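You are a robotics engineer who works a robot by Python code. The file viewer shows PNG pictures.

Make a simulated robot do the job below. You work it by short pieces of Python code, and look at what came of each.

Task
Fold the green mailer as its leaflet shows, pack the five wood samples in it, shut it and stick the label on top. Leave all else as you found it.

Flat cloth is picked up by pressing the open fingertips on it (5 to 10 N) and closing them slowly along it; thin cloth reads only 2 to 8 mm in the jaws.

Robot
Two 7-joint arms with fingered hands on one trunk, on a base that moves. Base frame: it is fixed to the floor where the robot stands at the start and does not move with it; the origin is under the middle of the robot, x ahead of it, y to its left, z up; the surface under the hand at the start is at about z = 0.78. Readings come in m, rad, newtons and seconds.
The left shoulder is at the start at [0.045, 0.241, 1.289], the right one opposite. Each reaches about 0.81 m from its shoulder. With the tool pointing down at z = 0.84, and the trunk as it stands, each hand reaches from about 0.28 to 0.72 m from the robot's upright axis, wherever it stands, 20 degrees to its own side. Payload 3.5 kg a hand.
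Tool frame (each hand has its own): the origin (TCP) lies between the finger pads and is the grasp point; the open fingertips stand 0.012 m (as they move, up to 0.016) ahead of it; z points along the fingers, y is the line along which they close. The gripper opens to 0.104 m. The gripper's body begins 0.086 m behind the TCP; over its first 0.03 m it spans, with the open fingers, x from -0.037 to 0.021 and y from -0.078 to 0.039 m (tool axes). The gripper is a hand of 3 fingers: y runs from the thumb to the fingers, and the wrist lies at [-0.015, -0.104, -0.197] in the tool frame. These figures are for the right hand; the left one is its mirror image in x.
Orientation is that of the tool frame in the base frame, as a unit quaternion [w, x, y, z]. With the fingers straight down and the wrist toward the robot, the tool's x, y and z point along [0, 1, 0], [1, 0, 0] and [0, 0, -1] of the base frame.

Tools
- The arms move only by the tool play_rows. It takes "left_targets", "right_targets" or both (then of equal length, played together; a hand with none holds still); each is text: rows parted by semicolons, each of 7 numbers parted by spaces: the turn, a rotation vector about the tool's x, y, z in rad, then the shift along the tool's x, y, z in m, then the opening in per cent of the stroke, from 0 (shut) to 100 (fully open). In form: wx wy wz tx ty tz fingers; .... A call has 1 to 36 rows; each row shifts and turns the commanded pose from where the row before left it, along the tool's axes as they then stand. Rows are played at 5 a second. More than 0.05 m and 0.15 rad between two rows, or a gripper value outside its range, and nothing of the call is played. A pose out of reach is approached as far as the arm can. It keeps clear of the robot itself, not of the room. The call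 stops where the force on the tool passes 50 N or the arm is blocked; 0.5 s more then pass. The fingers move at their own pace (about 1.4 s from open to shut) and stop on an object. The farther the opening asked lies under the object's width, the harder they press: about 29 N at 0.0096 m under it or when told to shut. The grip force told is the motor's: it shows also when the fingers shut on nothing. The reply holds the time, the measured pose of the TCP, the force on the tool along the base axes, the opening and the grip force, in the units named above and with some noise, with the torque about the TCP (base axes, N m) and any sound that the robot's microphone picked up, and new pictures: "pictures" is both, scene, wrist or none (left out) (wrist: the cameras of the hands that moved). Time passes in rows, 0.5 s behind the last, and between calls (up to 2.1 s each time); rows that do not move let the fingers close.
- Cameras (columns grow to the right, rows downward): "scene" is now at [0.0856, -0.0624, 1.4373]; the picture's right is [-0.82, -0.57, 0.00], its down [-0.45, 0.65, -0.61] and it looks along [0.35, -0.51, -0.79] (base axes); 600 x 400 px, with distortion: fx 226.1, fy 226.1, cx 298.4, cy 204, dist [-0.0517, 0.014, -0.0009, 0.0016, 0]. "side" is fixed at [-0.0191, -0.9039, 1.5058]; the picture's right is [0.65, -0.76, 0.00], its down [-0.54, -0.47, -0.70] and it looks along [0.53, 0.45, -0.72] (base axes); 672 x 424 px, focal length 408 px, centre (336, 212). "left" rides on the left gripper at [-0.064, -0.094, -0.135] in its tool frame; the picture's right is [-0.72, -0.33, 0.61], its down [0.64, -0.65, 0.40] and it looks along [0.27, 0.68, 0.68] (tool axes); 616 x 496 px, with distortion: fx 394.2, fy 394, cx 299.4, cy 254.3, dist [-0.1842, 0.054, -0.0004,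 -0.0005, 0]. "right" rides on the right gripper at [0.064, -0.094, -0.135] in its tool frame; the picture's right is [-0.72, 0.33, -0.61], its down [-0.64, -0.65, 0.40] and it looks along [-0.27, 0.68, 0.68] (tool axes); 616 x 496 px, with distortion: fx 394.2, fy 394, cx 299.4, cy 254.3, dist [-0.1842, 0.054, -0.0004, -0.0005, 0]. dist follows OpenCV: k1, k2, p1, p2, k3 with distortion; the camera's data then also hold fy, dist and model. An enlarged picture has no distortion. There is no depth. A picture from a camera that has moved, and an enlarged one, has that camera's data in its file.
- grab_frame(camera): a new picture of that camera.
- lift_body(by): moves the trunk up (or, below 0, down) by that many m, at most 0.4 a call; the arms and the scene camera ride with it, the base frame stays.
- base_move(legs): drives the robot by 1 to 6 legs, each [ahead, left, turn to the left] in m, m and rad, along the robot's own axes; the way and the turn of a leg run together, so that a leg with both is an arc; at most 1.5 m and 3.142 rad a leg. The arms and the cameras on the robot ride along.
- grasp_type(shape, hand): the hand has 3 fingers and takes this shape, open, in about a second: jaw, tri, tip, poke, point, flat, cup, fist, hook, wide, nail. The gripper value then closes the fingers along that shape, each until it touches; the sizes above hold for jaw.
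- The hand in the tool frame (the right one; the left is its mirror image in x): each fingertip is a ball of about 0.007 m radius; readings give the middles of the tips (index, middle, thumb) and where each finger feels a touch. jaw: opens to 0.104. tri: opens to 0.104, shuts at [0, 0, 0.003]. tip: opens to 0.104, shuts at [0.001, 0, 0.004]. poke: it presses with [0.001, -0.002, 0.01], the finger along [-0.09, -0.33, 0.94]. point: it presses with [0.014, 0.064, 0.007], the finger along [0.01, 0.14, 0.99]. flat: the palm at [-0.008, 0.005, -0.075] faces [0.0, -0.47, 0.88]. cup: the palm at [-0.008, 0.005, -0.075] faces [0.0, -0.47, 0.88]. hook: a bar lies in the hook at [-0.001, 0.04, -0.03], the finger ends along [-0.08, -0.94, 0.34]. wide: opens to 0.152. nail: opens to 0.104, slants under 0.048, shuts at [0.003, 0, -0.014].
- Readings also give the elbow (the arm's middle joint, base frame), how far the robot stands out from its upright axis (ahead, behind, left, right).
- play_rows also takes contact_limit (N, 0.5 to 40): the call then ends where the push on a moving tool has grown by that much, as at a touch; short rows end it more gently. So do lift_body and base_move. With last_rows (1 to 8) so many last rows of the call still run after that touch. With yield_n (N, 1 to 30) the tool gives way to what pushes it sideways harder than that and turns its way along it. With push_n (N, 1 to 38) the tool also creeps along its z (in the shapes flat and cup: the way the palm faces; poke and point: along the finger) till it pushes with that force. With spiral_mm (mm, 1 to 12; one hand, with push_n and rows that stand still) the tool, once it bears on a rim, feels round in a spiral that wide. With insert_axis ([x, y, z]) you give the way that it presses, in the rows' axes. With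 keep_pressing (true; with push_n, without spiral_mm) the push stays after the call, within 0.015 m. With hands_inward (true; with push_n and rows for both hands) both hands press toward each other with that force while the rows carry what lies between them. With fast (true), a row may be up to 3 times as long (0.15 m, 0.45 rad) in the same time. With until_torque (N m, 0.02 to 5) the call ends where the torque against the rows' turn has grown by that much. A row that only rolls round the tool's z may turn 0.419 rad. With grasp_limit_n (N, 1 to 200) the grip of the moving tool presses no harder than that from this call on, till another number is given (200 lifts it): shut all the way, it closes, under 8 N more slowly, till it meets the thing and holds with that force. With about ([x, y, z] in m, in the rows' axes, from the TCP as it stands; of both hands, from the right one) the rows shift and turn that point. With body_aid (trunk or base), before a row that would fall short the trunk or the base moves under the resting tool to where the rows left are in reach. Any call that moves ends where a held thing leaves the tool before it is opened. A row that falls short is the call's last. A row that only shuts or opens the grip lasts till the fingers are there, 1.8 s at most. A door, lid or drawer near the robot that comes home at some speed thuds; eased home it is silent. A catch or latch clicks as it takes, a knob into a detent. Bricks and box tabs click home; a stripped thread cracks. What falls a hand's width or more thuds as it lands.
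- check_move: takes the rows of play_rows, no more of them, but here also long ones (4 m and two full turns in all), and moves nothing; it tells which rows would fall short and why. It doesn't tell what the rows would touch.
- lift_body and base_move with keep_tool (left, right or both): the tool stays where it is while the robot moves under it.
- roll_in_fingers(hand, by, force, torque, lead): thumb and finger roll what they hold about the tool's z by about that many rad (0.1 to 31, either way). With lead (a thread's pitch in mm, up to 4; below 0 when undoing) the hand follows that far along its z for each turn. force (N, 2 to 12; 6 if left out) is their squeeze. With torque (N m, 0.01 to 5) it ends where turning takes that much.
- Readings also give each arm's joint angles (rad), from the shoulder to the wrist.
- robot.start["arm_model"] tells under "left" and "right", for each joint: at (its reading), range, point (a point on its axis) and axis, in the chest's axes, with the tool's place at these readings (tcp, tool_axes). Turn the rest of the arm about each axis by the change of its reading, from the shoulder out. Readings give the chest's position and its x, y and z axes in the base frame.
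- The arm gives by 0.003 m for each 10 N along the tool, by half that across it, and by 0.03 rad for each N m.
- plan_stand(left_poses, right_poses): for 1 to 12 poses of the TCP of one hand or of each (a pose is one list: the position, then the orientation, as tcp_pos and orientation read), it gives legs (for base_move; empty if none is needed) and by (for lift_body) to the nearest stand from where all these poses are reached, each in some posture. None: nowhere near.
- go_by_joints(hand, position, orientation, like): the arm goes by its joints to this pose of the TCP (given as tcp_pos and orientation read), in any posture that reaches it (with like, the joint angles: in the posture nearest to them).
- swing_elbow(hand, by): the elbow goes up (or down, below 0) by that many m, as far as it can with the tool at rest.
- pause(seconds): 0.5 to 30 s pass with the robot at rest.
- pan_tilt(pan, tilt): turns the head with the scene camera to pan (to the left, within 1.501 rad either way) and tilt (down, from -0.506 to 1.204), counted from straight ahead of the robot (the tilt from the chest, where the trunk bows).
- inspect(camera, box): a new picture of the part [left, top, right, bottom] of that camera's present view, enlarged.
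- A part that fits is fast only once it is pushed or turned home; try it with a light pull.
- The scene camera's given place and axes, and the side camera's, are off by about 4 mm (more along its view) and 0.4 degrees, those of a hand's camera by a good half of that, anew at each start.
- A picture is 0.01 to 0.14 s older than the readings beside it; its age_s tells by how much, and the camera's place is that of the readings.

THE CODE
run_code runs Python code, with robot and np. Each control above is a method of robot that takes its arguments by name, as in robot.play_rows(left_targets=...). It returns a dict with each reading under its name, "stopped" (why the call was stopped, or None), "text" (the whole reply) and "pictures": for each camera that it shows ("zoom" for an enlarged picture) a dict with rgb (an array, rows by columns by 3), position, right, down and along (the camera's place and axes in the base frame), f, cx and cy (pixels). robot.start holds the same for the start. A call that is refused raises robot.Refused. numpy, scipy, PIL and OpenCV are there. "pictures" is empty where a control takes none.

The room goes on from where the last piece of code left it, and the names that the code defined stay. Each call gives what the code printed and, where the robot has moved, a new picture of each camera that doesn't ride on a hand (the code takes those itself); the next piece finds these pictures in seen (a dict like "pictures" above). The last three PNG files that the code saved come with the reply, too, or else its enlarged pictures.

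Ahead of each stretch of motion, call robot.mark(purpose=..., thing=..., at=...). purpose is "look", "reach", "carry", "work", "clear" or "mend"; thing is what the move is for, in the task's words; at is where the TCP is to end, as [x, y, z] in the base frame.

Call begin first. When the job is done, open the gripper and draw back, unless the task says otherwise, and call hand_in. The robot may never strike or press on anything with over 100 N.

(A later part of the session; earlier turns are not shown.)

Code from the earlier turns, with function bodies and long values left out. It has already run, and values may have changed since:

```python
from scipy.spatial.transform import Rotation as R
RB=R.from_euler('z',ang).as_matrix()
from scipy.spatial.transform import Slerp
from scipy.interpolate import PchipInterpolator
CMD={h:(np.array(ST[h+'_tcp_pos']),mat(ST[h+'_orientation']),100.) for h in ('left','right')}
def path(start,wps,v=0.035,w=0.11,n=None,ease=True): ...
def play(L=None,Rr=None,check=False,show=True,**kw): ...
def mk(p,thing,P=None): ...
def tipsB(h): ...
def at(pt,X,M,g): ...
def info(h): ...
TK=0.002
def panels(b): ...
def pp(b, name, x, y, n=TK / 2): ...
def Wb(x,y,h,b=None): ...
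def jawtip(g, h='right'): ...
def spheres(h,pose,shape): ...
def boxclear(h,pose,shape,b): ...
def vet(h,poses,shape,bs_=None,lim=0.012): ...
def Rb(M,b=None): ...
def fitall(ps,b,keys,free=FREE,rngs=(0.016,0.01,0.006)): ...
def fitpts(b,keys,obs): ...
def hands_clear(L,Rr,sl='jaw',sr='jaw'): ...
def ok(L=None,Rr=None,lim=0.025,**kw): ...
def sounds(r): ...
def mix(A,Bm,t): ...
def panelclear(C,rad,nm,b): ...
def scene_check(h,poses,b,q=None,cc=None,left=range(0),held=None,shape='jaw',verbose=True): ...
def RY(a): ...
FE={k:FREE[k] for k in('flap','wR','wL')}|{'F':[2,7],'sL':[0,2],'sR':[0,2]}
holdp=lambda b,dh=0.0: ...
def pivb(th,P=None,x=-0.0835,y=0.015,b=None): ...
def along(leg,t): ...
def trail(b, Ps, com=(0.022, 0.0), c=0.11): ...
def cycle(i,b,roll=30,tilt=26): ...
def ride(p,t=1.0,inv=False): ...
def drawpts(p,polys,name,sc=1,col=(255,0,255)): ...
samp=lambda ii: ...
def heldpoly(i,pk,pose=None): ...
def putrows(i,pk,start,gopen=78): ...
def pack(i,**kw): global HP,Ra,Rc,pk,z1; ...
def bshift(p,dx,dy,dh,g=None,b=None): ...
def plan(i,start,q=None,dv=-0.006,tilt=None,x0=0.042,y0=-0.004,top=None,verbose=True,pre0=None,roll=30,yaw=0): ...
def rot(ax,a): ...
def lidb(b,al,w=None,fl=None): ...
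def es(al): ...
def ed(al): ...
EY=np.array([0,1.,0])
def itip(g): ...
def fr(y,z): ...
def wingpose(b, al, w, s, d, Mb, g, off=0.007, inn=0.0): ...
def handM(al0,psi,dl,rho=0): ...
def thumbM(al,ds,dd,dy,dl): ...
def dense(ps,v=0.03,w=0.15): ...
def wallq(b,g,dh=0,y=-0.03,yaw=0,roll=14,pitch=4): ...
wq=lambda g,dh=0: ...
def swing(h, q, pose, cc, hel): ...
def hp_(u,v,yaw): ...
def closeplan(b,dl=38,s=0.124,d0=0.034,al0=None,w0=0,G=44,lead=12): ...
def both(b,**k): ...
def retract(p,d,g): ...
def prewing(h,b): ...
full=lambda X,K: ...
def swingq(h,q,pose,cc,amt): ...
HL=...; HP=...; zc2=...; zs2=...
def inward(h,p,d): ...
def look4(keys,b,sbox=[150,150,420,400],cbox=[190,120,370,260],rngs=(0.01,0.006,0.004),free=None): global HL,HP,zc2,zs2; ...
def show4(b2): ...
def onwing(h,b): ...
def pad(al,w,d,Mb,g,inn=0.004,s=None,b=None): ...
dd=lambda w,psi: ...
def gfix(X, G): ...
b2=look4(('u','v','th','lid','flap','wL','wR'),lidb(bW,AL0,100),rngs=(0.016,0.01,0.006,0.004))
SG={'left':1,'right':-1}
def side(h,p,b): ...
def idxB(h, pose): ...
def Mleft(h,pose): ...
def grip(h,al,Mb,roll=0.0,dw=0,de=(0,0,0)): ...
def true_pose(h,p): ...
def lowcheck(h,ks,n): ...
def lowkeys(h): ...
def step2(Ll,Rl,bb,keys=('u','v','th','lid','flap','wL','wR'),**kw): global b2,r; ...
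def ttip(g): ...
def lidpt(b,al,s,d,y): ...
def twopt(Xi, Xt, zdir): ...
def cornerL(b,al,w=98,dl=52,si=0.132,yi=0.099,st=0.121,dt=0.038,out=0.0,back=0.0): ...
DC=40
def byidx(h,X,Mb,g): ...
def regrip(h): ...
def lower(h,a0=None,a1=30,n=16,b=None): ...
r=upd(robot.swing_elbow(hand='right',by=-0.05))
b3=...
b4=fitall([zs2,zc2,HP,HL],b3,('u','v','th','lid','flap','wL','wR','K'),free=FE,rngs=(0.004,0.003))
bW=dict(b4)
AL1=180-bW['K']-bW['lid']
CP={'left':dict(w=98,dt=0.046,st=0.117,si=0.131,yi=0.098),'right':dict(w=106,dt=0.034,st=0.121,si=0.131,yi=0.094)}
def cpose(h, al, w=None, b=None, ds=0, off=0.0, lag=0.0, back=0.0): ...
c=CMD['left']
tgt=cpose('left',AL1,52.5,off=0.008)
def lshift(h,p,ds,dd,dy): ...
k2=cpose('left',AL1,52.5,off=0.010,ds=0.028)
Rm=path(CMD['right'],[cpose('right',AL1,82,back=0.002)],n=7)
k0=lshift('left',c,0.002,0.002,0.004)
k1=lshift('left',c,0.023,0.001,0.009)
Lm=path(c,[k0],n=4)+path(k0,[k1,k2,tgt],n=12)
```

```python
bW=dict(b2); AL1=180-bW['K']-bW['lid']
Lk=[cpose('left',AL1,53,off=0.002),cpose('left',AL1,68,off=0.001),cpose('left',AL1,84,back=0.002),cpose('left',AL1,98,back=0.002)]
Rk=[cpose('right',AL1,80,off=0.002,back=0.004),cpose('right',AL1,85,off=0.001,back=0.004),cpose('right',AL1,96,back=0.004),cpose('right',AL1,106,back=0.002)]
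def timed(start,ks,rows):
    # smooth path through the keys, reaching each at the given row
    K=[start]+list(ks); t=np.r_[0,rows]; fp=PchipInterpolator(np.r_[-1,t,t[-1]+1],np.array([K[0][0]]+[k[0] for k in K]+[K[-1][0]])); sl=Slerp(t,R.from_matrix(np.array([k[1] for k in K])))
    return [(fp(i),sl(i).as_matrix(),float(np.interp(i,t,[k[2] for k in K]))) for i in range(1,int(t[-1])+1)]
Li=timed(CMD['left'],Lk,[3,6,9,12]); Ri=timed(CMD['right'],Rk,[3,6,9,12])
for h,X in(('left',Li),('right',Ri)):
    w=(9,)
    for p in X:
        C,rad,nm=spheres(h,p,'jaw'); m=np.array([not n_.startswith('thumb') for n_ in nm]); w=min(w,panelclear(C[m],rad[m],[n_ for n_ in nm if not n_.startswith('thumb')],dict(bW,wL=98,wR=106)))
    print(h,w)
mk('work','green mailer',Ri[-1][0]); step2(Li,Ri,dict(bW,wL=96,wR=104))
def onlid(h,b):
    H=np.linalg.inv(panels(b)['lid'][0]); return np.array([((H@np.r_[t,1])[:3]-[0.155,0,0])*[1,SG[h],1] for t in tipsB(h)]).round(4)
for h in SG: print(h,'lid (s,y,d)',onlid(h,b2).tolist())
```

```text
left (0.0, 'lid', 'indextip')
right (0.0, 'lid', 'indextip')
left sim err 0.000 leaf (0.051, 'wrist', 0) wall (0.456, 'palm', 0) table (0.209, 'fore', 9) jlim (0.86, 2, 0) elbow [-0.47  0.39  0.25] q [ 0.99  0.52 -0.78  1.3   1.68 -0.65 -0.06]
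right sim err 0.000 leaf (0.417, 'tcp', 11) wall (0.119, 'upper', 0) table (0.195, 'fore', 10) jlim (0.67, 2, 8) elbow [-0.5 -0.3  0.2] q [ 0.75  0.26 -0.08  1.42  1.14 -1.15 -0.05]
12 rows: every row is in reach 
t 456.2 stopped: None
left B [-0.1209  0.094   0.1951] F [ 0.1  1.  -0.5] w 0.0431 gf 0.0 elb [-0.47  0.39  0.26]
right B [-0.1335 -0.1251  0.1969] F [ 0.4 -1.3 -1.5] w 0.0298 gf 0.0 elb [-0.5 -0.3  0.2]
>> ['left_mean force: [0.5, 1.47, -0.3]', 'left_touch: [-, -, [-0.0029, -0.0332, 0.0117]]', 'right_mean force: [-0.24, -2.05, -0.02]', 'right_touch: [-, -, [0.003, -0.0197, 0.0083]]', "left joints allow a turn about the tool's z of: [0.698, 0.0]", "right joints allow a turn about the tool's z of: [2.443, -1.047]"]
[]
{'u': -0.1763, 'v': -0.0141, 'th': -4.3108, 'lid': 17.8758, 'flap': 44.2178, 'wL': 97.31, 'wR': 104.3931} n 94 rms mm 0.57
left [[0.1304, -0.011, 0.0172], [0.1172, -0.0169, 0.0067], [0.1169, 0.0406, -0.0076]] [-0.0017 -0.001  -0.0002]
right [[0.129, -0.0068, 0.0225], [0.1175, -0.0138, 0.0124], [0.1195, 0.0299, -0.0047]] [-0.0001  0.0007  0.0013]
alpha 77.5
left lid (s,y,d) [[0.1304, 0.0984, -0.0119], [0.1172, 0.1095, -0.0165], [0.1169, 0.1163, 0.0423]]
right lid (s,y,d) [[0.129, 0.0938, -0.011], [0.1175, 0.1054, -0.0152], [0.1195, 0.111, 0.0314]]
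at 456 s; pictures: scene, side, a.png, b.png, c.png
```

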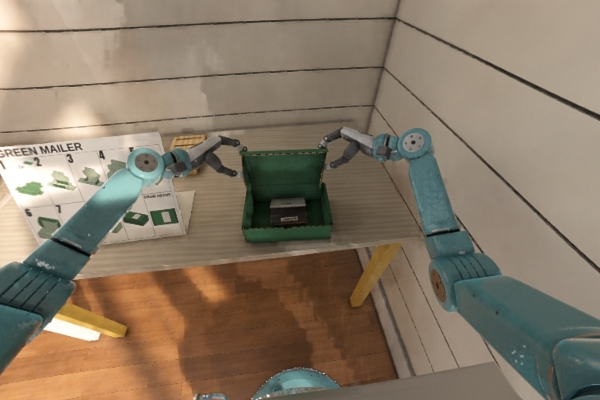

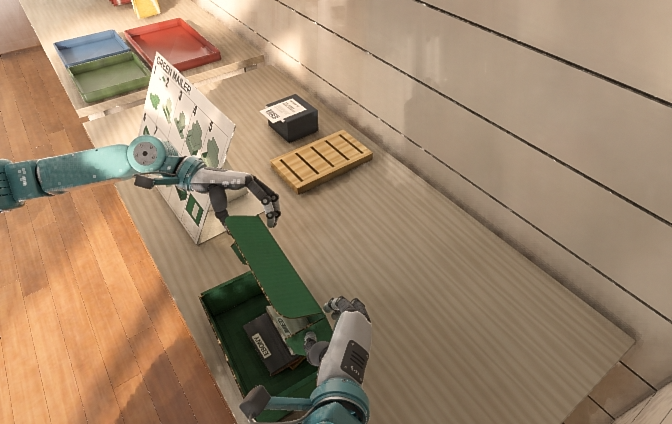

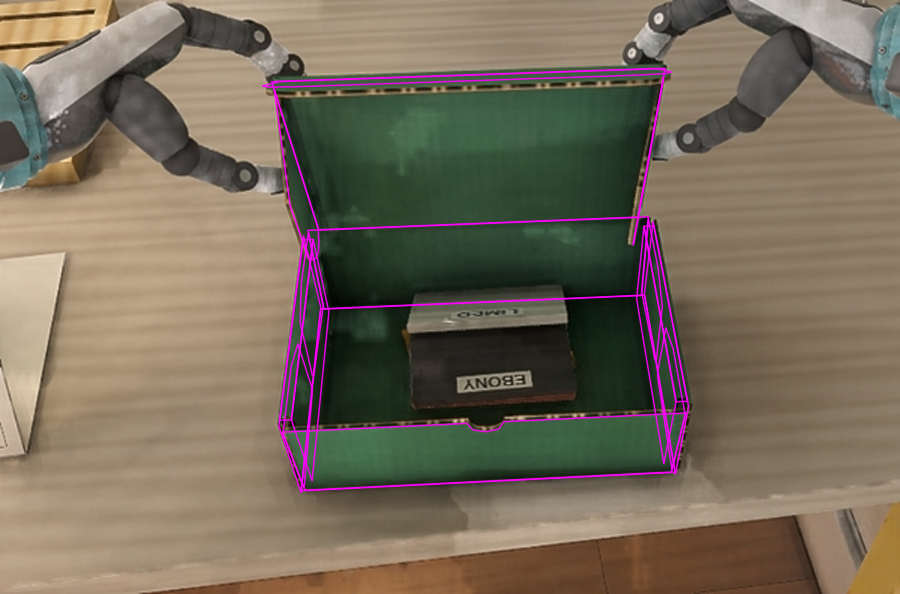

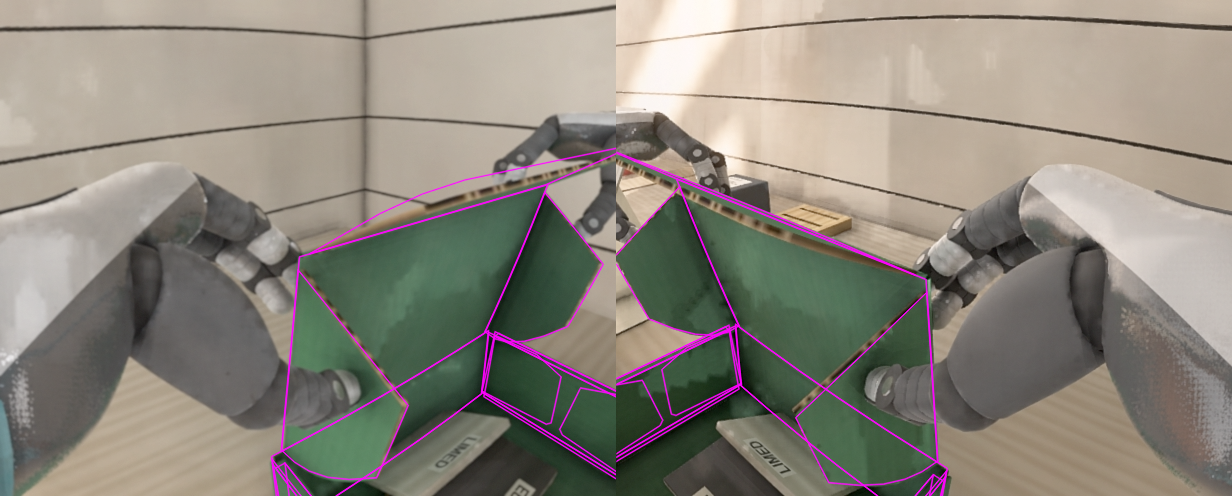

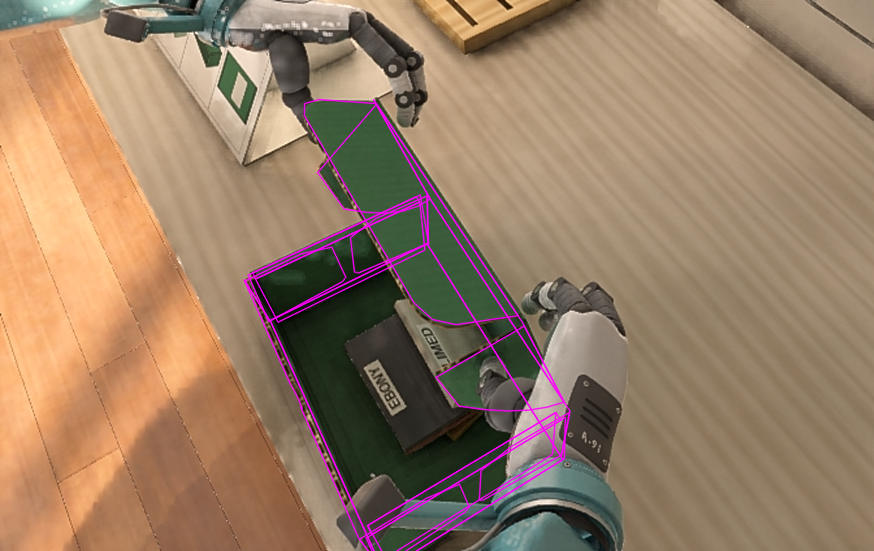

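```python
def lowk(h,al): 
    t=(AL1-al)/(AL1-30); return cpose(h,al,ds=-0.004*min(1,2*t),lag=np.interp(al,[30,50,80],[13,3,0]))
Ll=path(CMD['left'],[lowk('left',a) for a in(72,63,54)],n=12); Rl=path(CMD['right'],[lowk('right',a) for a in(72,63,54)],n=12)
mk('work','green mailer',Rl[-1][0]); step2(Ll,Rl,lidb(dict(bW,wL=97,wR=104),55))
for h in SG: print(h,'lid (s,y,d)',onlid(h,b2).tolist())
```

```text
left sim err 0.000 leaf (0.09, 'wrist', 0) wall (0.488, 'palm', 0) table (0.141, 'fore', 11) jlim (0.91, 2, 10) elbow [-0.54  0.39  0.19] q [ 0.62  0.5  -0.55  1.5   1.86 -0.49 -0.71]
right sim err 0.000 leaf (0.417, 'tcp', 0) wall (0.127, 'upper', 0) table (0.159, 'fore', 11) jlim (0.63, 2, 9) elbow [-0.58 -0.29  0.14] q [ 0.42  0.23  0.01  1.67  1.3  -0.91 -0.5 ]
12 rows: every row is in reach 
t 459.3 stopped: None
left B [-0.1678  0.0979  0.1619] F [-0.4  1.4  0.6] w 0.0409 gf 0.0 elb [-0.54  0.39  0.19]
right B [-0.18   -0.1211  0.1677] F [ 1.3 -1.1  1.7] w 0.0317 gf 0.4 elb [-0.58 -0.29  0.14]
>> ['left_mean force: [0.1, 1.29, 0.33]', 'left_touch: [-, -, [-0.0027, -0.0318, 0.0123]]', 'right_mean force: [-0.4, -1.98, 1.86]', 'right_touch: [[0.0079, 0.0166, 0.0052], -, [0.0046, -0.0195, 0.0071]]', "left joints allow a turn about the tool's z of: [1.571, 0.0]", "right joints allow a turn about the tool's z of: [1.571, -2.618]"]
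[]
{'u': -0.1775, 'v': -0.0155, 'th': -4.4352, 'lid': 42.1855, 'flap': 44.2984, 'wL': 94.098, 'wR': 107.8031} n 74 rms mm 0.83
left [[0.1245, -0.0074, 0.0144], [0.1111, -0.0121, 0.0036], [0.1133, 0.0461, -0.0067]] [-0.0003 -0.0015  0.0018]
right [[0.1241, -0.0036, 0.0243], [0.1126, -0.0092, 0.0144], [0.1178, 0.0314, -0.0057]] [-0.0007  0.0004  0.0011]
alpha 53.2
left lid (s,y,d) [[0.1245, 0.1001, -0.0074], [0.1111, 0.1113, -0.0113], [0.1133, 0.1174, 0.0476]]
right lid (s,y,d) [[0.1241, 0.0919, -0.0095], [0.1126, 0.1031, -0.0118], [0.1178, 0.1098, 0.0329]]
at 459 s; pictures: scene, side, a.png, b.png, c.png
```

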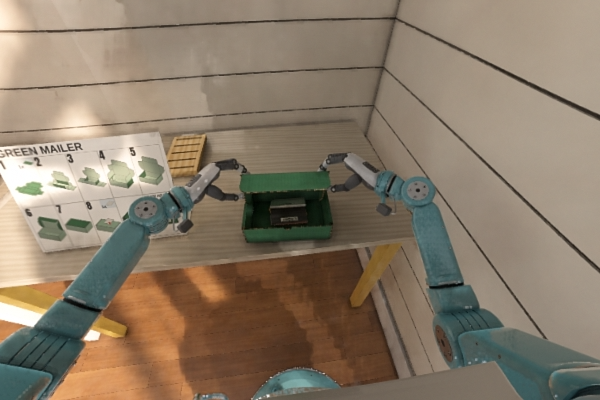

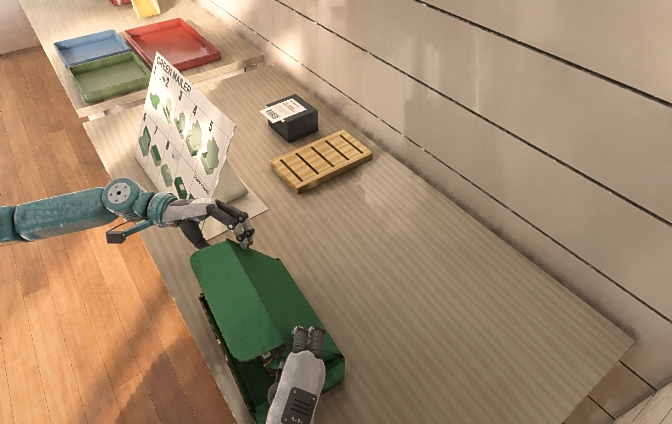

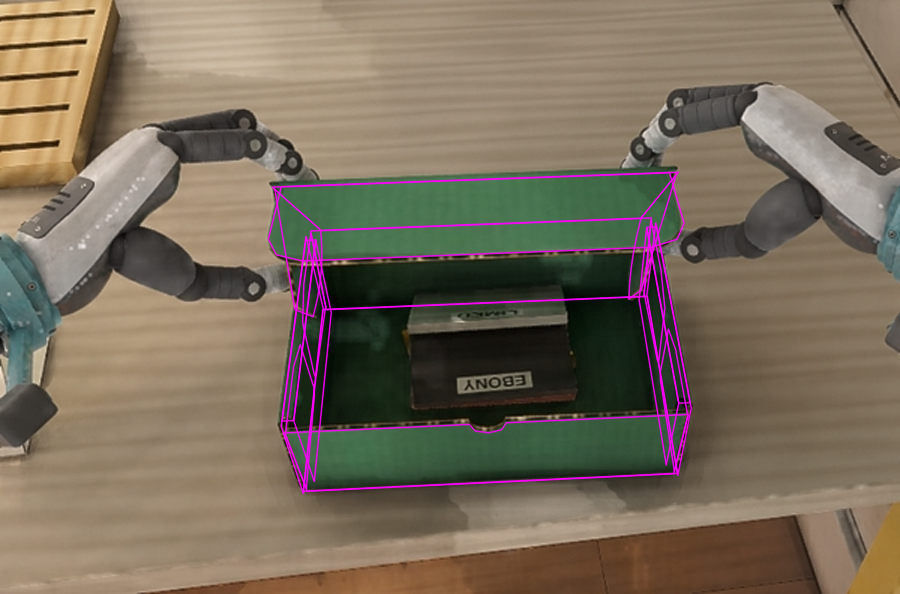

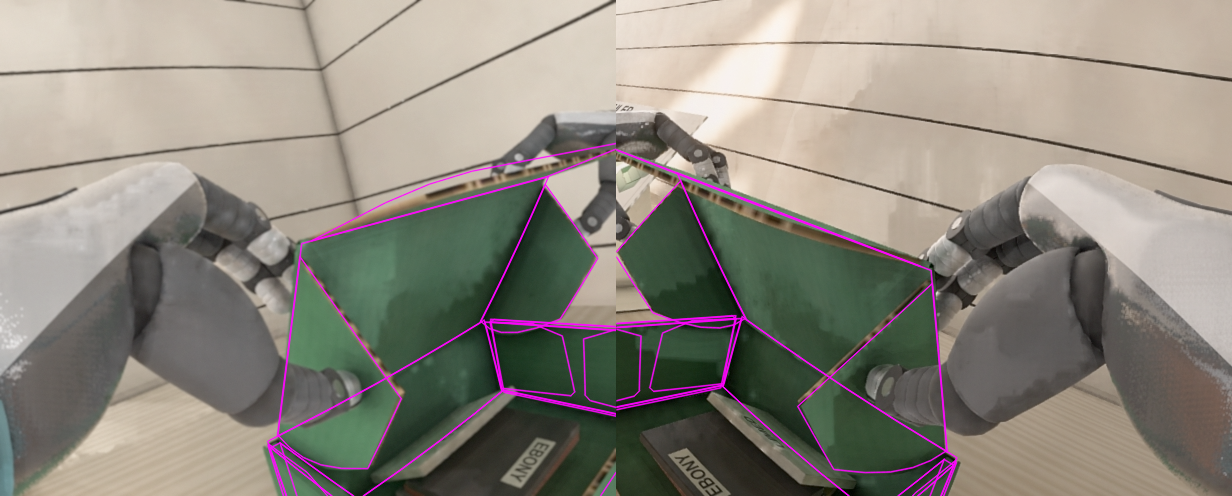

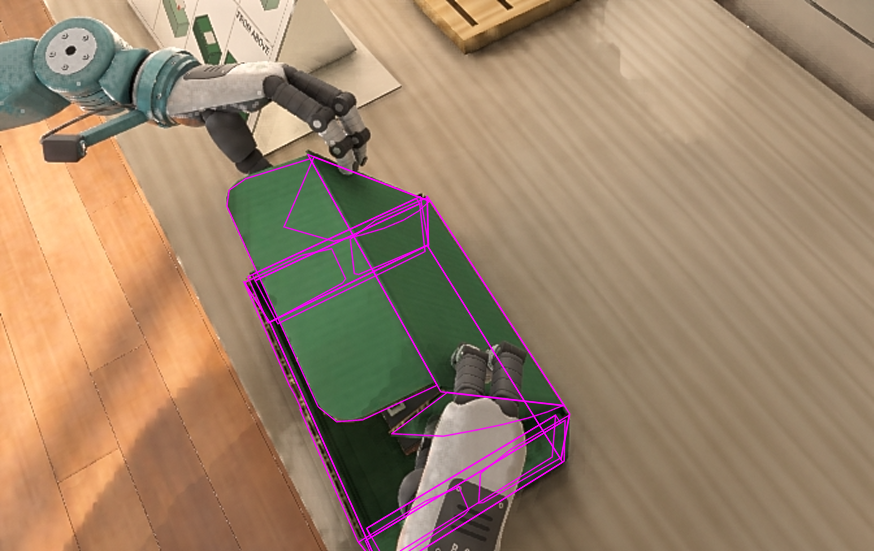

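```python
Ll=path(CMD['left'],[inward('left',lowk('left',a),c_) for a,c_ in((46,0.001),(38,0.001),(30.5,-0.001))],n=11); Rl=path(CMD['right'],[inward('right',lowk('right',a),c_) for a,c_ in((46,0.0),(38,-0.001),(30.5,-0.004))],n=11)
bb=lidb(dict(b2,wL=92,wR=100),30); vet('left',Ll[-1:],'jaw',bb,lim=0.02); vet('right',Rl[-1:],'jaw',bb,lim=0.02)
mk('work','green mailer',Rl[-1][0]); step2(Ll,Rl,bb,keys=('u','v','th','lid','flap'))
for h in SG: print(h,'lid (s,y,d)',onlid(h,b2).tolist())
```

```text
vet left {'lid': (-0.0, 'indextip', 0), 'flap': (0.0161, 'index', 0), 'eFL': (0.0141, 'thumbtip', 0), 'wL': (-0.0025, 'thumbtip', 0), 'sL': (0.0131, 'thumbtip', 0), 'pL': (0.0125, 'thumbtip', 0), 'iL': (0.0126, 'thumbtip', 0)}
 vet right {'lid': (0.0001, 'indextip', 0), 'flap': (0.0176, 'index', 0), 'wR': (-0.0018, 'thumbtip', 0)}
left sim err 0.000 leaf (0.111, 'wrist', 0) wall (0.556, 'palm', 0) table (0.073, 'fore', 10) jlim (0.72, 2, 10) elbow [-0.59  0.35  0.14] q [ 0.38  0.32 -0.29  1.46  2.05 -0.66 -1.32]
right sim err 0.000 leaf (0.417, 'tcp', 0) wall (0.136, 'upper', 0) table (0.107, 'fore', 10) jlim (0.56, 2, 9) elbow [-0.63 -0.27  0.12] q [ 0.24  0.15  0.08  1.66  1.57 -0.86 -1.03]
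11 rows: every row is in reach 
t 462.1 stopped: None
left B [-0.1975  0.1011  0.1231] F [-0.2  1.4  0.2] w 0.0422 gf 0.1 elb [-0.59  0.35  0.14]
right B [-0.2126 -0.1235  0.1282] F [1.4 0.2 1.1] w 0.0309 gf 0.5 elb [-0.63 -0.29  0.13]
>> ['left_mean force: [0.4, 0.94, 0.14]', 'left_touch: [[-0.0065, 0.0222, 0.0048], -, [-0.0046, -0.0334, 0.0115]]', 'right_mean force: [1.18, -0.15, 1.21]', 'right_touch: [[0.0074, 0.0186, 0.0059], -, [0.0026, -0.0197, 0.0071]]', "left joints allow a turn about the tool's z of: [2.269, -0.349]", "right joints allow a turn about the tool's z of: [0.873, -2.793]"]
[]
{'u': -0.1735, 'v': -0.0158, 'th': -4.6217, 'lid': 69.948, 'flap': 18.2139} n 56 rms mm 1.05
left [[0.1265, -0.0163, 0.0135], [0.1127, -0.0172, 0.0023], [0.1293, 0.0384, -0.0064]] [-0.0022 -0.0012  0.0007]
right [[0.1252, -0.014, 0.0198], [0.1133, -0.0153, 0.0087], [0.129, 0.0251, -0.0065]] [-0.0014  0.0013  0.0015]
alpha 25.5
left lid (s,y,d) [[0.1265, 0.1011, -0.0158], [0.1127, 0.1123, -0.0163], [0.1293, 0.1191, 0.0396]]
right lid (s,y,d) [[0.1252, 0.0969, -0.0161], [0.1133, 0.1081, -0.0154], [0.129, 0.116, 0.027]]
at 462 s; pictures: scene, side, a.png, b.png, c.png
```

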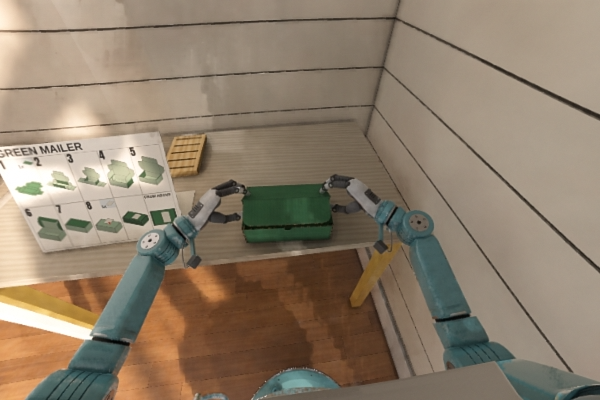

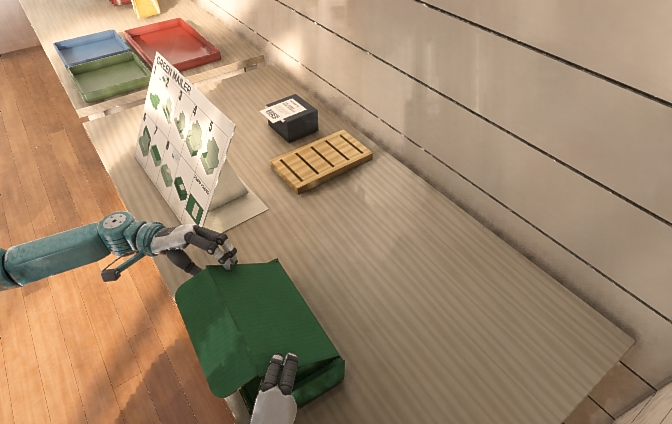

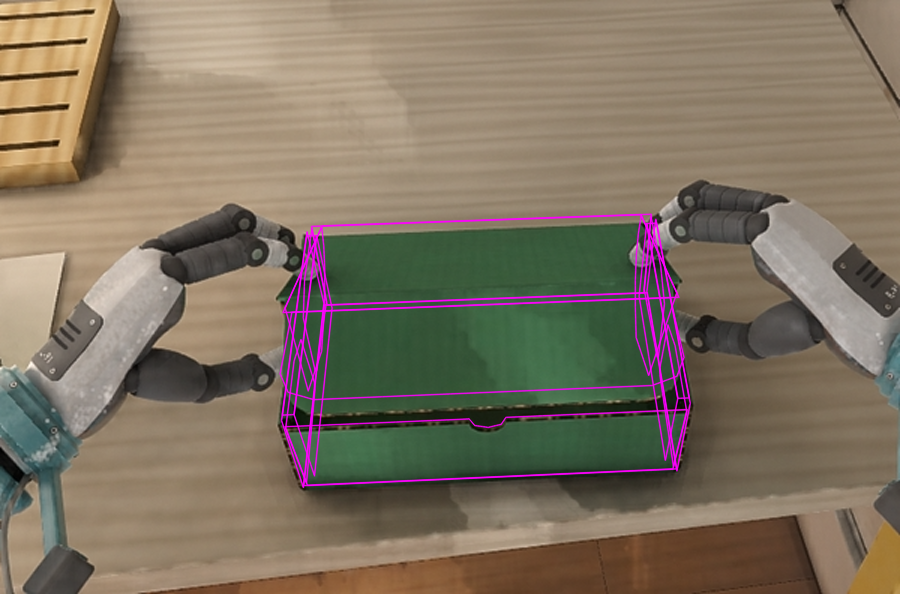

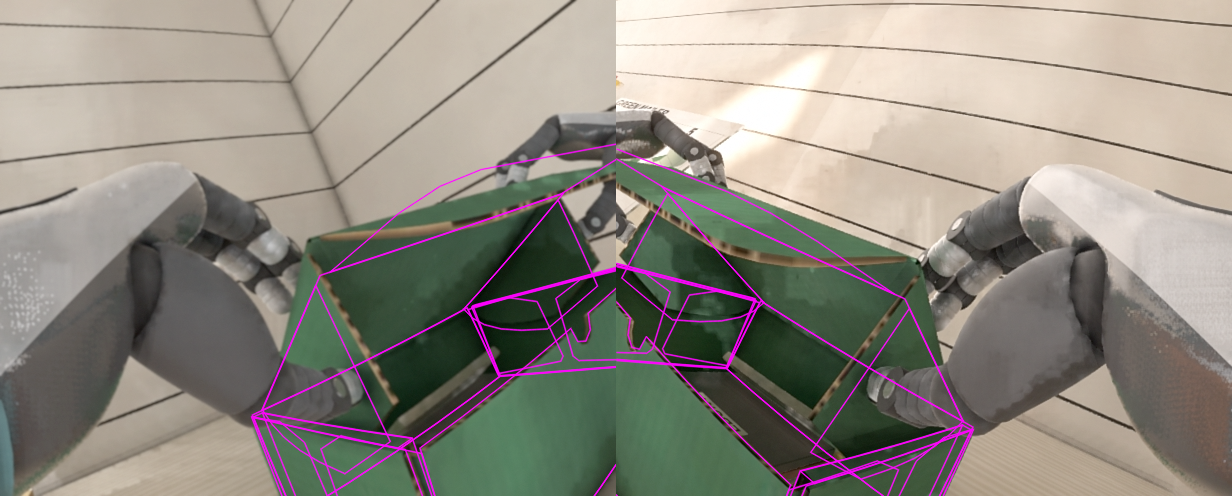

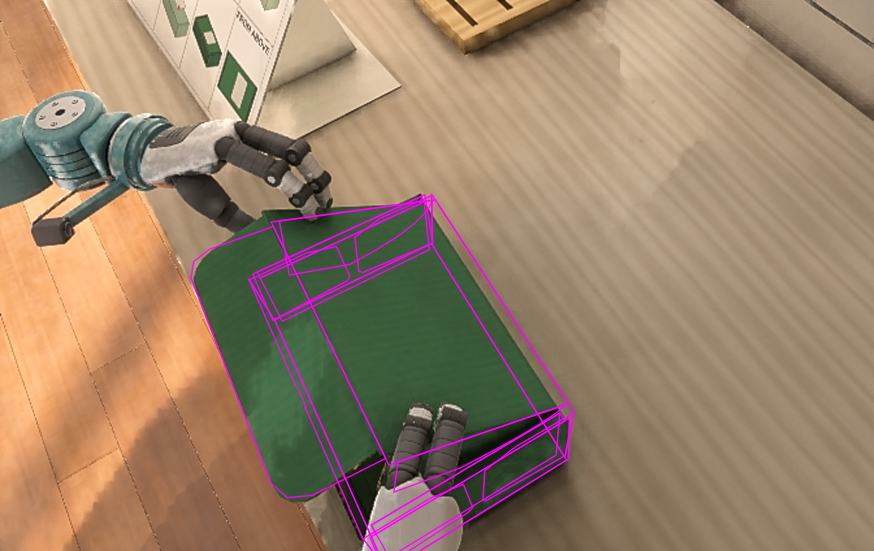

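```python
px=lambda x,y,sc: np.array([(x+0.5)/sc-0.5,(y+0.5)/sc-0.5])
obs=[(HL,('lid',0.3087,0.113),(309,239)),(HP,('lid',0.3087,-0.113),(918-616,260)),(zc2,('lid',0.3087,0.113),px(277,298,1.5)),(zc2,('lid',0.3087,-0.113),px(680,281,1.5)),
     (zs2,('lid',0.3087,0.113),px(265,210,1.3)),(zs2,('K',0.155,-0.1205),px(562,411,1.3)),(zc2,('F',-0.155,0.1205),px(281,432,1.5)),(zc2,('F',-0.155,-0.1205),px(692,414,1.5)),(zc2,('F',-0.079,0.1205),px(305,490,1.5)),(zc2,('F',-0.079,-0.1205),px(679,473,1.5))]
b3=fitpts(dict(b2,flap=47,K=90,lid=60),('u','v','th','K','lid'),obs)
FE2=dict(FE,lid=[1,3],K=[2]); 
b4=fitall([zs2,zc2,HP,HL],b3,('u','v','th','K','lid','flap'),free={k:FE2[k] for k in('flap','F','sL','sR','lid')},rngs=(0.005,0.004,0.003)); show4(b4); print(180-b4['K']-b4['lid'])
for h in SG: print(h,'lid (s,y,d)',onlid(h,b4).tolist())
```

```text
{'u': -0.1776, 'v': -0.0148, 'th': -4.1717, 'K': 88.6703, 'lid': 59.6211} 4.0
{'u': -0.1748, 'v': -0.0154, 'th': -4.72, 'K': 93.0917, 'lid': 54.4736, 'flap': 49.1981} n 77 rms mm 0.41
32.434672198179456
left lid (s,y,d) [[0.1171, 0.1007, -0.0067], [0.1034, 0.112, -0.0089], [0.1131, 0.1187, 0.0486]]
right lid (s,y,d) [[0.1155, 0.0972, -0.0074], [0.1036, 0.1084, -0.0082], [0.1139, 0.1164, 0.0358]]
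at 462 s; pictures: a.png, b.png, c.png
```

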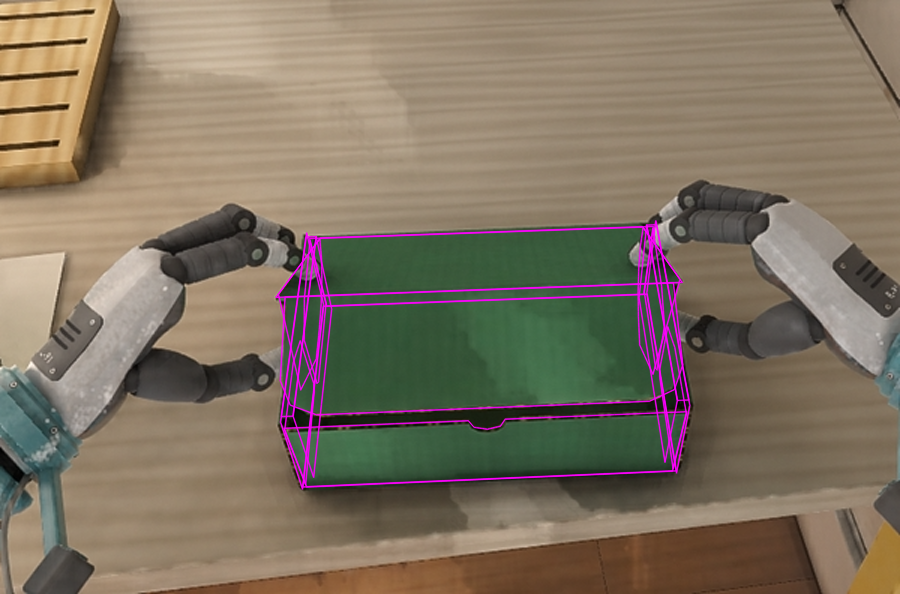

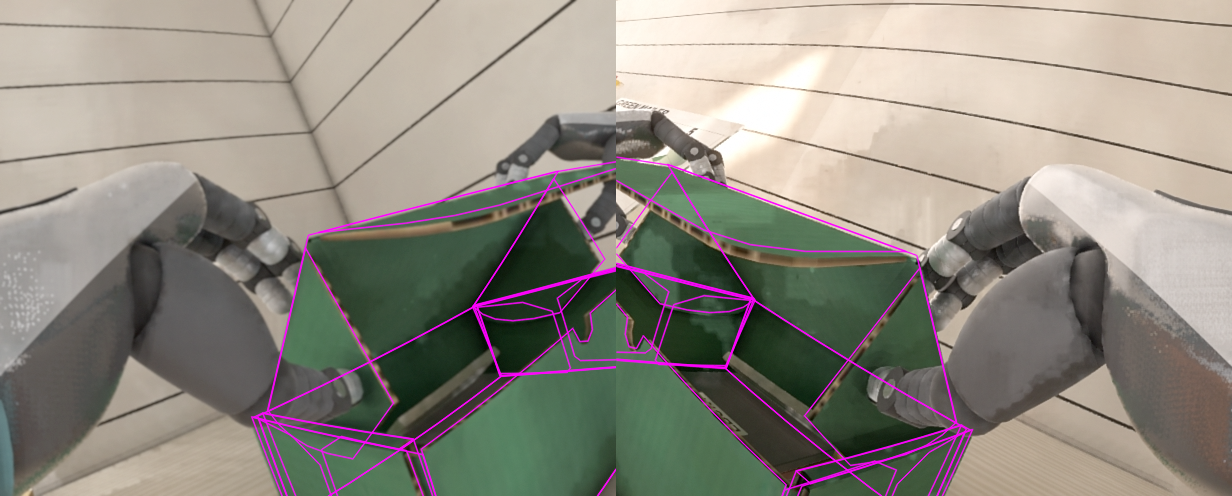

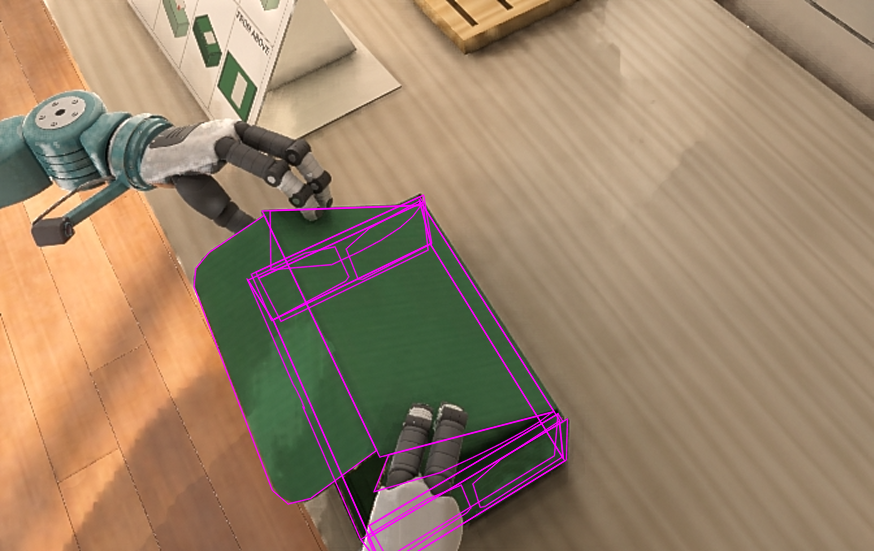

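```python
bW=dict(b4,u=-0.176,v=-0.0152,th=-4.5,K=91.5,lid=56.3,flap=49.5,wL=90,wR=92); AL2=180-bW['K']-bW['lid']; print(AL2,pp(bW,'lid',0.3087,0).round(4),pp(b4,'lid',0.3087,0).round(4))
def tuck(al,f,b=None,si=0.116,r=0.043,y=-0.012,oi=0.0075,ot=0.0075,yaw=0,roll=0):
    # right hand: finger tips on the lid, thumb tip on the flap
    b=b or bW; z0=lidb(dict(b,u=0,v=0,th=0),al,None,f); Xi=pp(z0,'lid',0.155+si,y,TK/2-oi); Xt=pp(z0,'flap',0.3087+r,y,TK/2-ot)
    D=np.linalg.norm(Xi-Xt); g=(D-0.015)/0.104*100; Mb=fr(Xi-Xt,[0,0,-1])@rot([0,1,0],roll)
    return at(jawtip(g),Wb(*Xi,b),Rb(RB@Mb,b),g)
for al,f in((AL2,49.5),(31,75),(30,106),(21,106)):
    p=tuck(al,f); bb=lidb(bW,al,None,f); print(al,f,round(p[2]),{k:v for k,v in boxclear('right',p,'jaw',bb).items() if v[0]<0.015},'tip',pp(dict(bb,u=0,v=0,th=0),'flap',0.378,0).round(4))
c=CMD['right']; t0=tuck(AL2,49.5,oi=0.009,ot=0.010); k1=bshift(c,0,-0.014,0.012,b=bW); k2=bshift(c,-0.015,-0.016,0.065,b=bW); k2=(k2[0],mix(c[1],t0[1],0.35),50); k3=bshift(t0,0,-0.02,0.03,b=bW); k3=(k3[0],mix(c[1],t0[1],0.9),t0[2])
Rt=path(c,[k1,k2,k3,t0],v=0.025,w=0.115); print(len(Rt)); vet('right',Rt[2:-1],'jaw',bW,lim=0.01); q,o=scene_check('right',Rt,None)
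Lt=path(CMD['left'],[inward('left',CMD['left'],-0.003)],n=3)
Tk=[tuck(al,f) for al,f in((AL2,49.5),(31,75),(30,106),(21,106))]; scene_check('right',dense(Tk),None,q); hands_clear([CMD['left']],Rt+Tk); print(ok(Lt,Rt))
```

```text
32.2 [-0.2289 -0.011   0.1589] [-0.2294 -0.0109  0.1593]
32.2 49.5 62 {'lid': (-0.0012, 'indextip'), 'flap': (-0.0005, 'thumbtip')} tip [-0.1192  0.      0.1383]
31 75 56 {'lid': (-0.0012, 'indextip'), 'flap': (-0.0006, 'thumbtip')} tip [-0.1046  0.      0.108 ]
30 106 44 {'lid': (-0.0012, 'indextip'), 'flap': (-0.0009, 'thumbtip')} tip [-0.0729  0.      0.0866]
21 106 44 {'F': (0.0065, 'thumbtip'), 'lid': (-0.0012, 'middletip'), 'flap': (-0.0009, 'thumbtip')} tip [-0.0725  0.      0.063 ]
17
 vet right {'wR': (0.0093, 'thumbtip', 0), 'lid': (0.0042, 'middletip', 13), 'flap': (0.0057, 'thumbtip', 13)}
  {'leaf': (0.317, 'index', 16), 'box': (9,), 'wall': (0.091, 'fore', 4), 'rack': (0.434, 'index', 16), 'table': (0.105, 'thumbtip', 0), 'jl': (0.11, 6, 14), 'err': (-0.0002, 2), 'step': (-0.33, 3)} q [ 0.83 -0.07 -0.6   1.7   0.01 -1.89  0.67] elb [-0.48 -0.19  0.2 ]
  {'leaf': (0.317, 'index', 0), 'box': (9,), 'wall': (0.178, 'fore', 5), 'rack': (0.434, 'index', 0), 'table': (0.083, 'thumbtip', 5), 'jl': (0.13, 6, 0), 'err': (-0.0002, 5), 'step': (-0.22, 5)} q [ 0.49  0.18 -0.98  1.88 -0.72 -1.3   1.1 ] elb [-0.57 -0.25  0.14]
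 hands (0.087, 'indextip', 'index', 20)
left sim err 0.000 leaf (0.111, 'wrist', 1) wall (0.589, 'tcp', 0) table (0.073, 'fore', 0) jlim (0.72, 2, 0) elbow [-0.59  0.35  0.14] q [ 0.38  0.32 -0.28  1.46  2.04 -0.67 -1.31]
right sim err 0.000 leaf (0.318, 'palm', 16) wall (0.087, 'upper', 4) table (0.109, 'fore', 0) jlim (0.11, 6, 14) elbow [-0.48 -0.19  0.2 ] q [ 0.83 -0.07 -0.6   1.7   0.01 -1.89  0.67]
17 rows: every row is in reach 
True
at 462 s; pictures: scene, side
```

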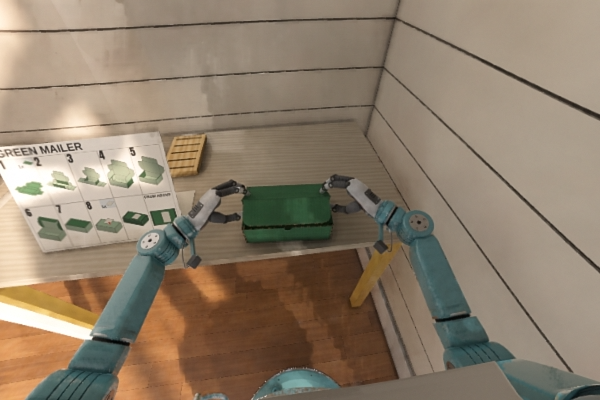

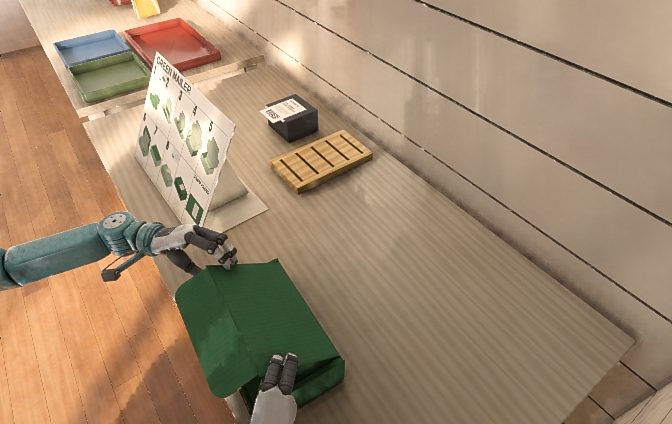

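```python
FK={k:FE2[k] for k in('flap','F','sL','sR','lid')}
def step3(Ll,Rl,bb,keys=('u','v','th','lid','flap'),**kw):
    global r,b2
    if not ok(Ll,Rl): return
    ex=lambda X: None if X is None else X+[X[-1]]*2
    r=play(ex(Ll),ex(Rl),**kw); sounds(r)
    if not r['stopped']:
        if Ll is not None: CMD['left']=Ll[-1]
        if Rl is not None: CMD['right']=Rl[-1]
    b2=look4(keys,bb,rngs=(0.008,0.005,0.004),sbox=[160,215,400,424],cbox=[215,160,355,265]); print('alpha',round(180-b2['K']-b2['lid'],1))
mk('reach','green mailer',Rt[-1][0]); step3(Lt,Rt,bW); info('right')
```

```text
left sim err 0.000 leaf (0.111, 'wrist', 1) wall (0.589, 'tcp', 0) table (0.073, 'fore', 0) jlim (0.72, 2, 0) elbow [-0.59  0.35  0.14] q [ 0.38  0.32 -0.28  1.46  2.04 -0.67 -1.31]
right sim err 0.000 leaf (0.318, 'palm', 16) wall (0.087, 'upper', 4) table (0.109, 'fore', 0) jlim (0.11, 6, 14) elbow [-0.48 -0.19  0.2 ] q [ 0.83 -0.07 -0.6   1.7   0.01 -1.89  0.67]
17 rows: every row is in reach 
t 466.3 stopped: None
left B [-0.1983  0.1037  0.1238] F [-0.2  0.9  0.4] w 0.0416 gf 0.1 elb [-0.59  0.35  0.15]
right B [-0.231  -0.0184  0.1541] F [1.2 0.8 2.2] w 0.0653 gf 0.0 elb [-0.45 -0.24  0.24]
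>> ['left_mean force: [0.82, 1.35, 0.36]', 'left_touch: [[-0.0077, 0.0211, 0.0055], -, [-0.0042, -0.0325, 0.0122]]', 'right_mean force: [0.43, -0.76, 1.69]', 'right_touch: [-, [-0.0119, 0.0396, 0.012], -]', "left joints allow a turn about the tool's z of: [2.269, -0.349]", "right joints allow a turn about the tool's z of: [0.349, -2.269]"]
[]
{'u': -0.1729, 'v': -0.0155, 'th': -4.1842, 'lid': 58.2135, 'flap': 41.6494} n 95 rms mm 0.67
alpha 30.3
tips [[-0.1919, -0.0157, 0.1459], [-0.1917, -0.0321, 0.1454], [-0.2719, -0.0156, 0.1562]] tool [[0.0057, 0.0394, 0.0037], [-0.0106, 0.0409, 0.0039], [-0.0004, -0.041, 0.0027]] T [-0.06 -0.11  0.01]
at 466 s; pictures: scene, side, a.png, b.png, c.png
```

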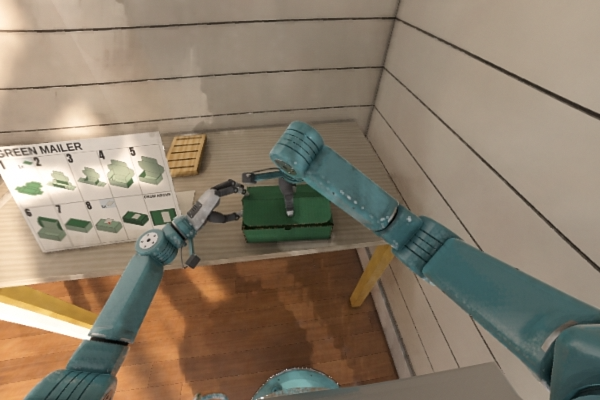

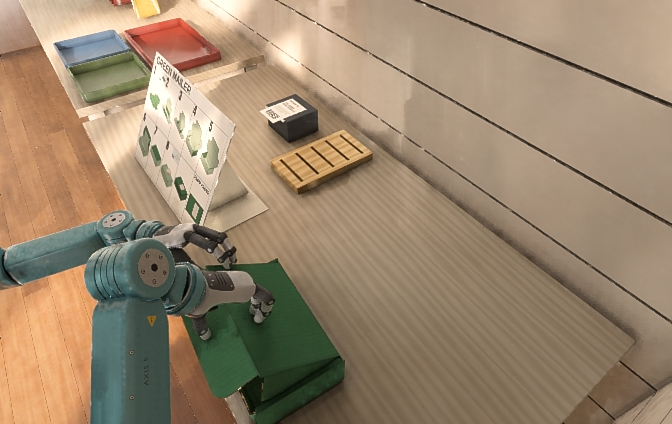

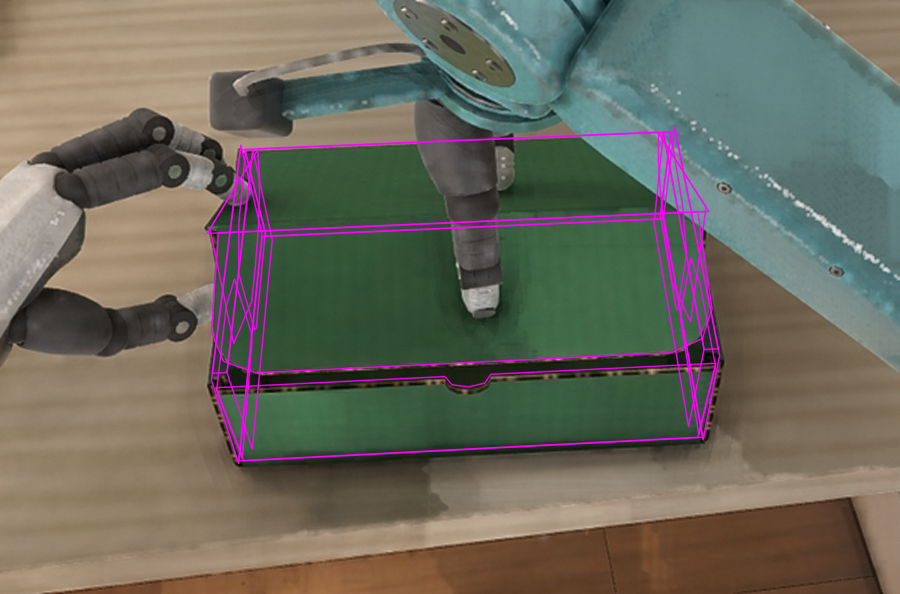

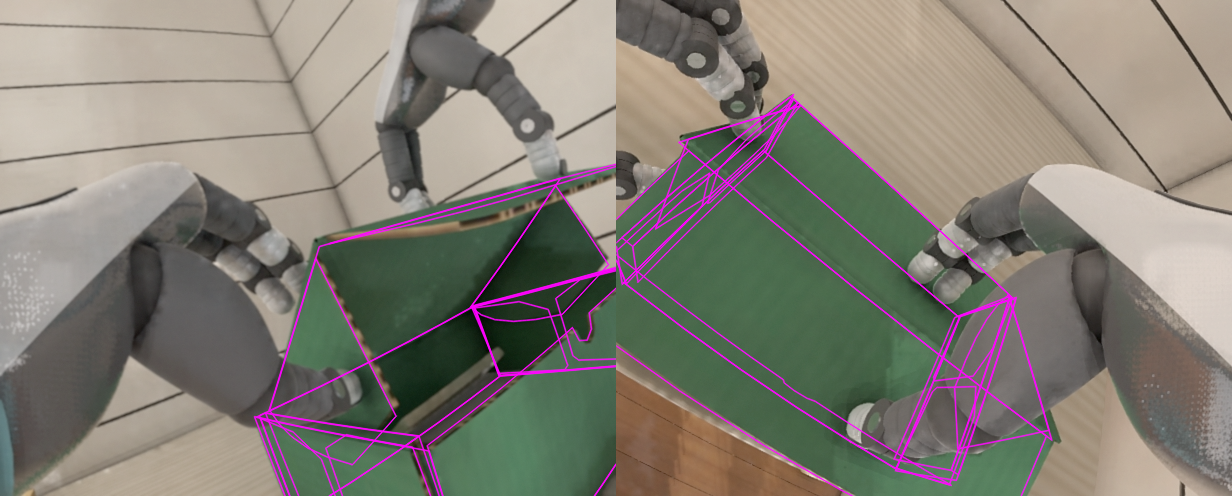

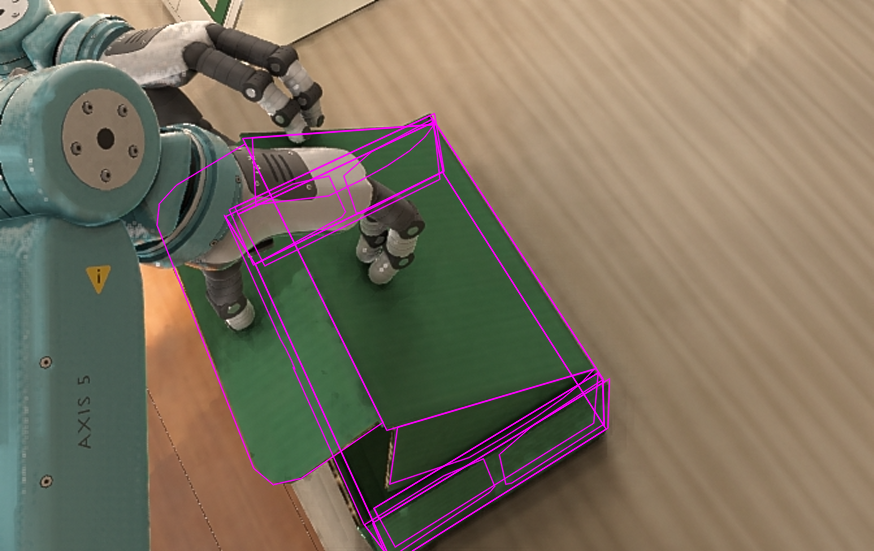

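```python
def tuckg(al,g,si):
    fs=np.linspace(45,115,141); gs=[tuck(al,f,si=si)[2] for f in fs]; return float(np.interp(-g,-np.array(gs),fs))
Rf=[]; g0=CMD['right'][2]; print(g0)
for g,al,si in[(g0,32,0.116),(59.5,32,0.1165),(56.3,31.8,0.117),(53.1,31.5,0.1175),(49.9,31.3,0.118),(46.7,31,0.1185),(43.5,31,0.119)]:
    f=tuckg(al,g,si) if g<60 else 55; p=tuck(al,f,si=si); Rf.append(at(jawtip(g),p[0]+p[1]@jawtip(p[2]),p[1],g)); print(round(f),end=' ')
Rf=[Rf[0]]+[x for a,c in zip(Rf[:-1],Rf[1:]) for x in([((a[0]+c[0])/2+0*a[0],mix(a[1],c[1],0.5),a[2])] if c[2]>55 else [])+[c]]
mk('work','green mailer',Rf[-1][0]); step3(None,Rf,lidb(bW,31,None,100),keys=None); info('right')
```

```text
63.704098366364036
55 61 71 81 89 96 103 right sim err 0.000 leaf (0.319, 'palm', 0) wall (0.146, 'upper', 8) table (0.2, 'cam', 8) jlim (0.19, 6, 0) elbow [-0.49 -0.28  0.2 ] q [ 0.83  0.28 -1.17  1.93 -0.3  -1.57  1.22]
9 rows: every row is in reach 
t 469.0 stopped: None
left B [-0.1984  0.1032  0.1241] F [ 0.4  1.1 -0.6] w 0.0433 gf 0.1 elb [-0.59  0.35  0.14]
right B [-0.2278 -0.0219  0.134 ] F [-1.7 -1.1  1.7] w 0.0397 gf 0.9 elb [-0.48 -0.29  0.21]
>> ['left_mean force: [0.37, 0.65, 0.02]', 'right_mean force: [-2.1, -0.5, 2.26]', 'right_touch: [[0.0056, 0.0224, 0.0082], -, [0.0001, -0.0261, 0.0103]]', "right joints allow a turn about the tool's z of: [1.047, -4.712]"]
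[]
alpha 31.0
tips [[-0.2013, -0.0176, 0.1423], [-0.202, -0.0348, 0.1427], [-0.2504, -0.0212, 0.1191]] tool [[0.0062, 0.027, 0.0044], [-0.011, 0.0277, 0.0042], [-0.001, -0.0269, 0.0031]] T [0.04 0.07 0.04]
at 469 s; pictures: scene, side, a.png, b.png, c.png
```

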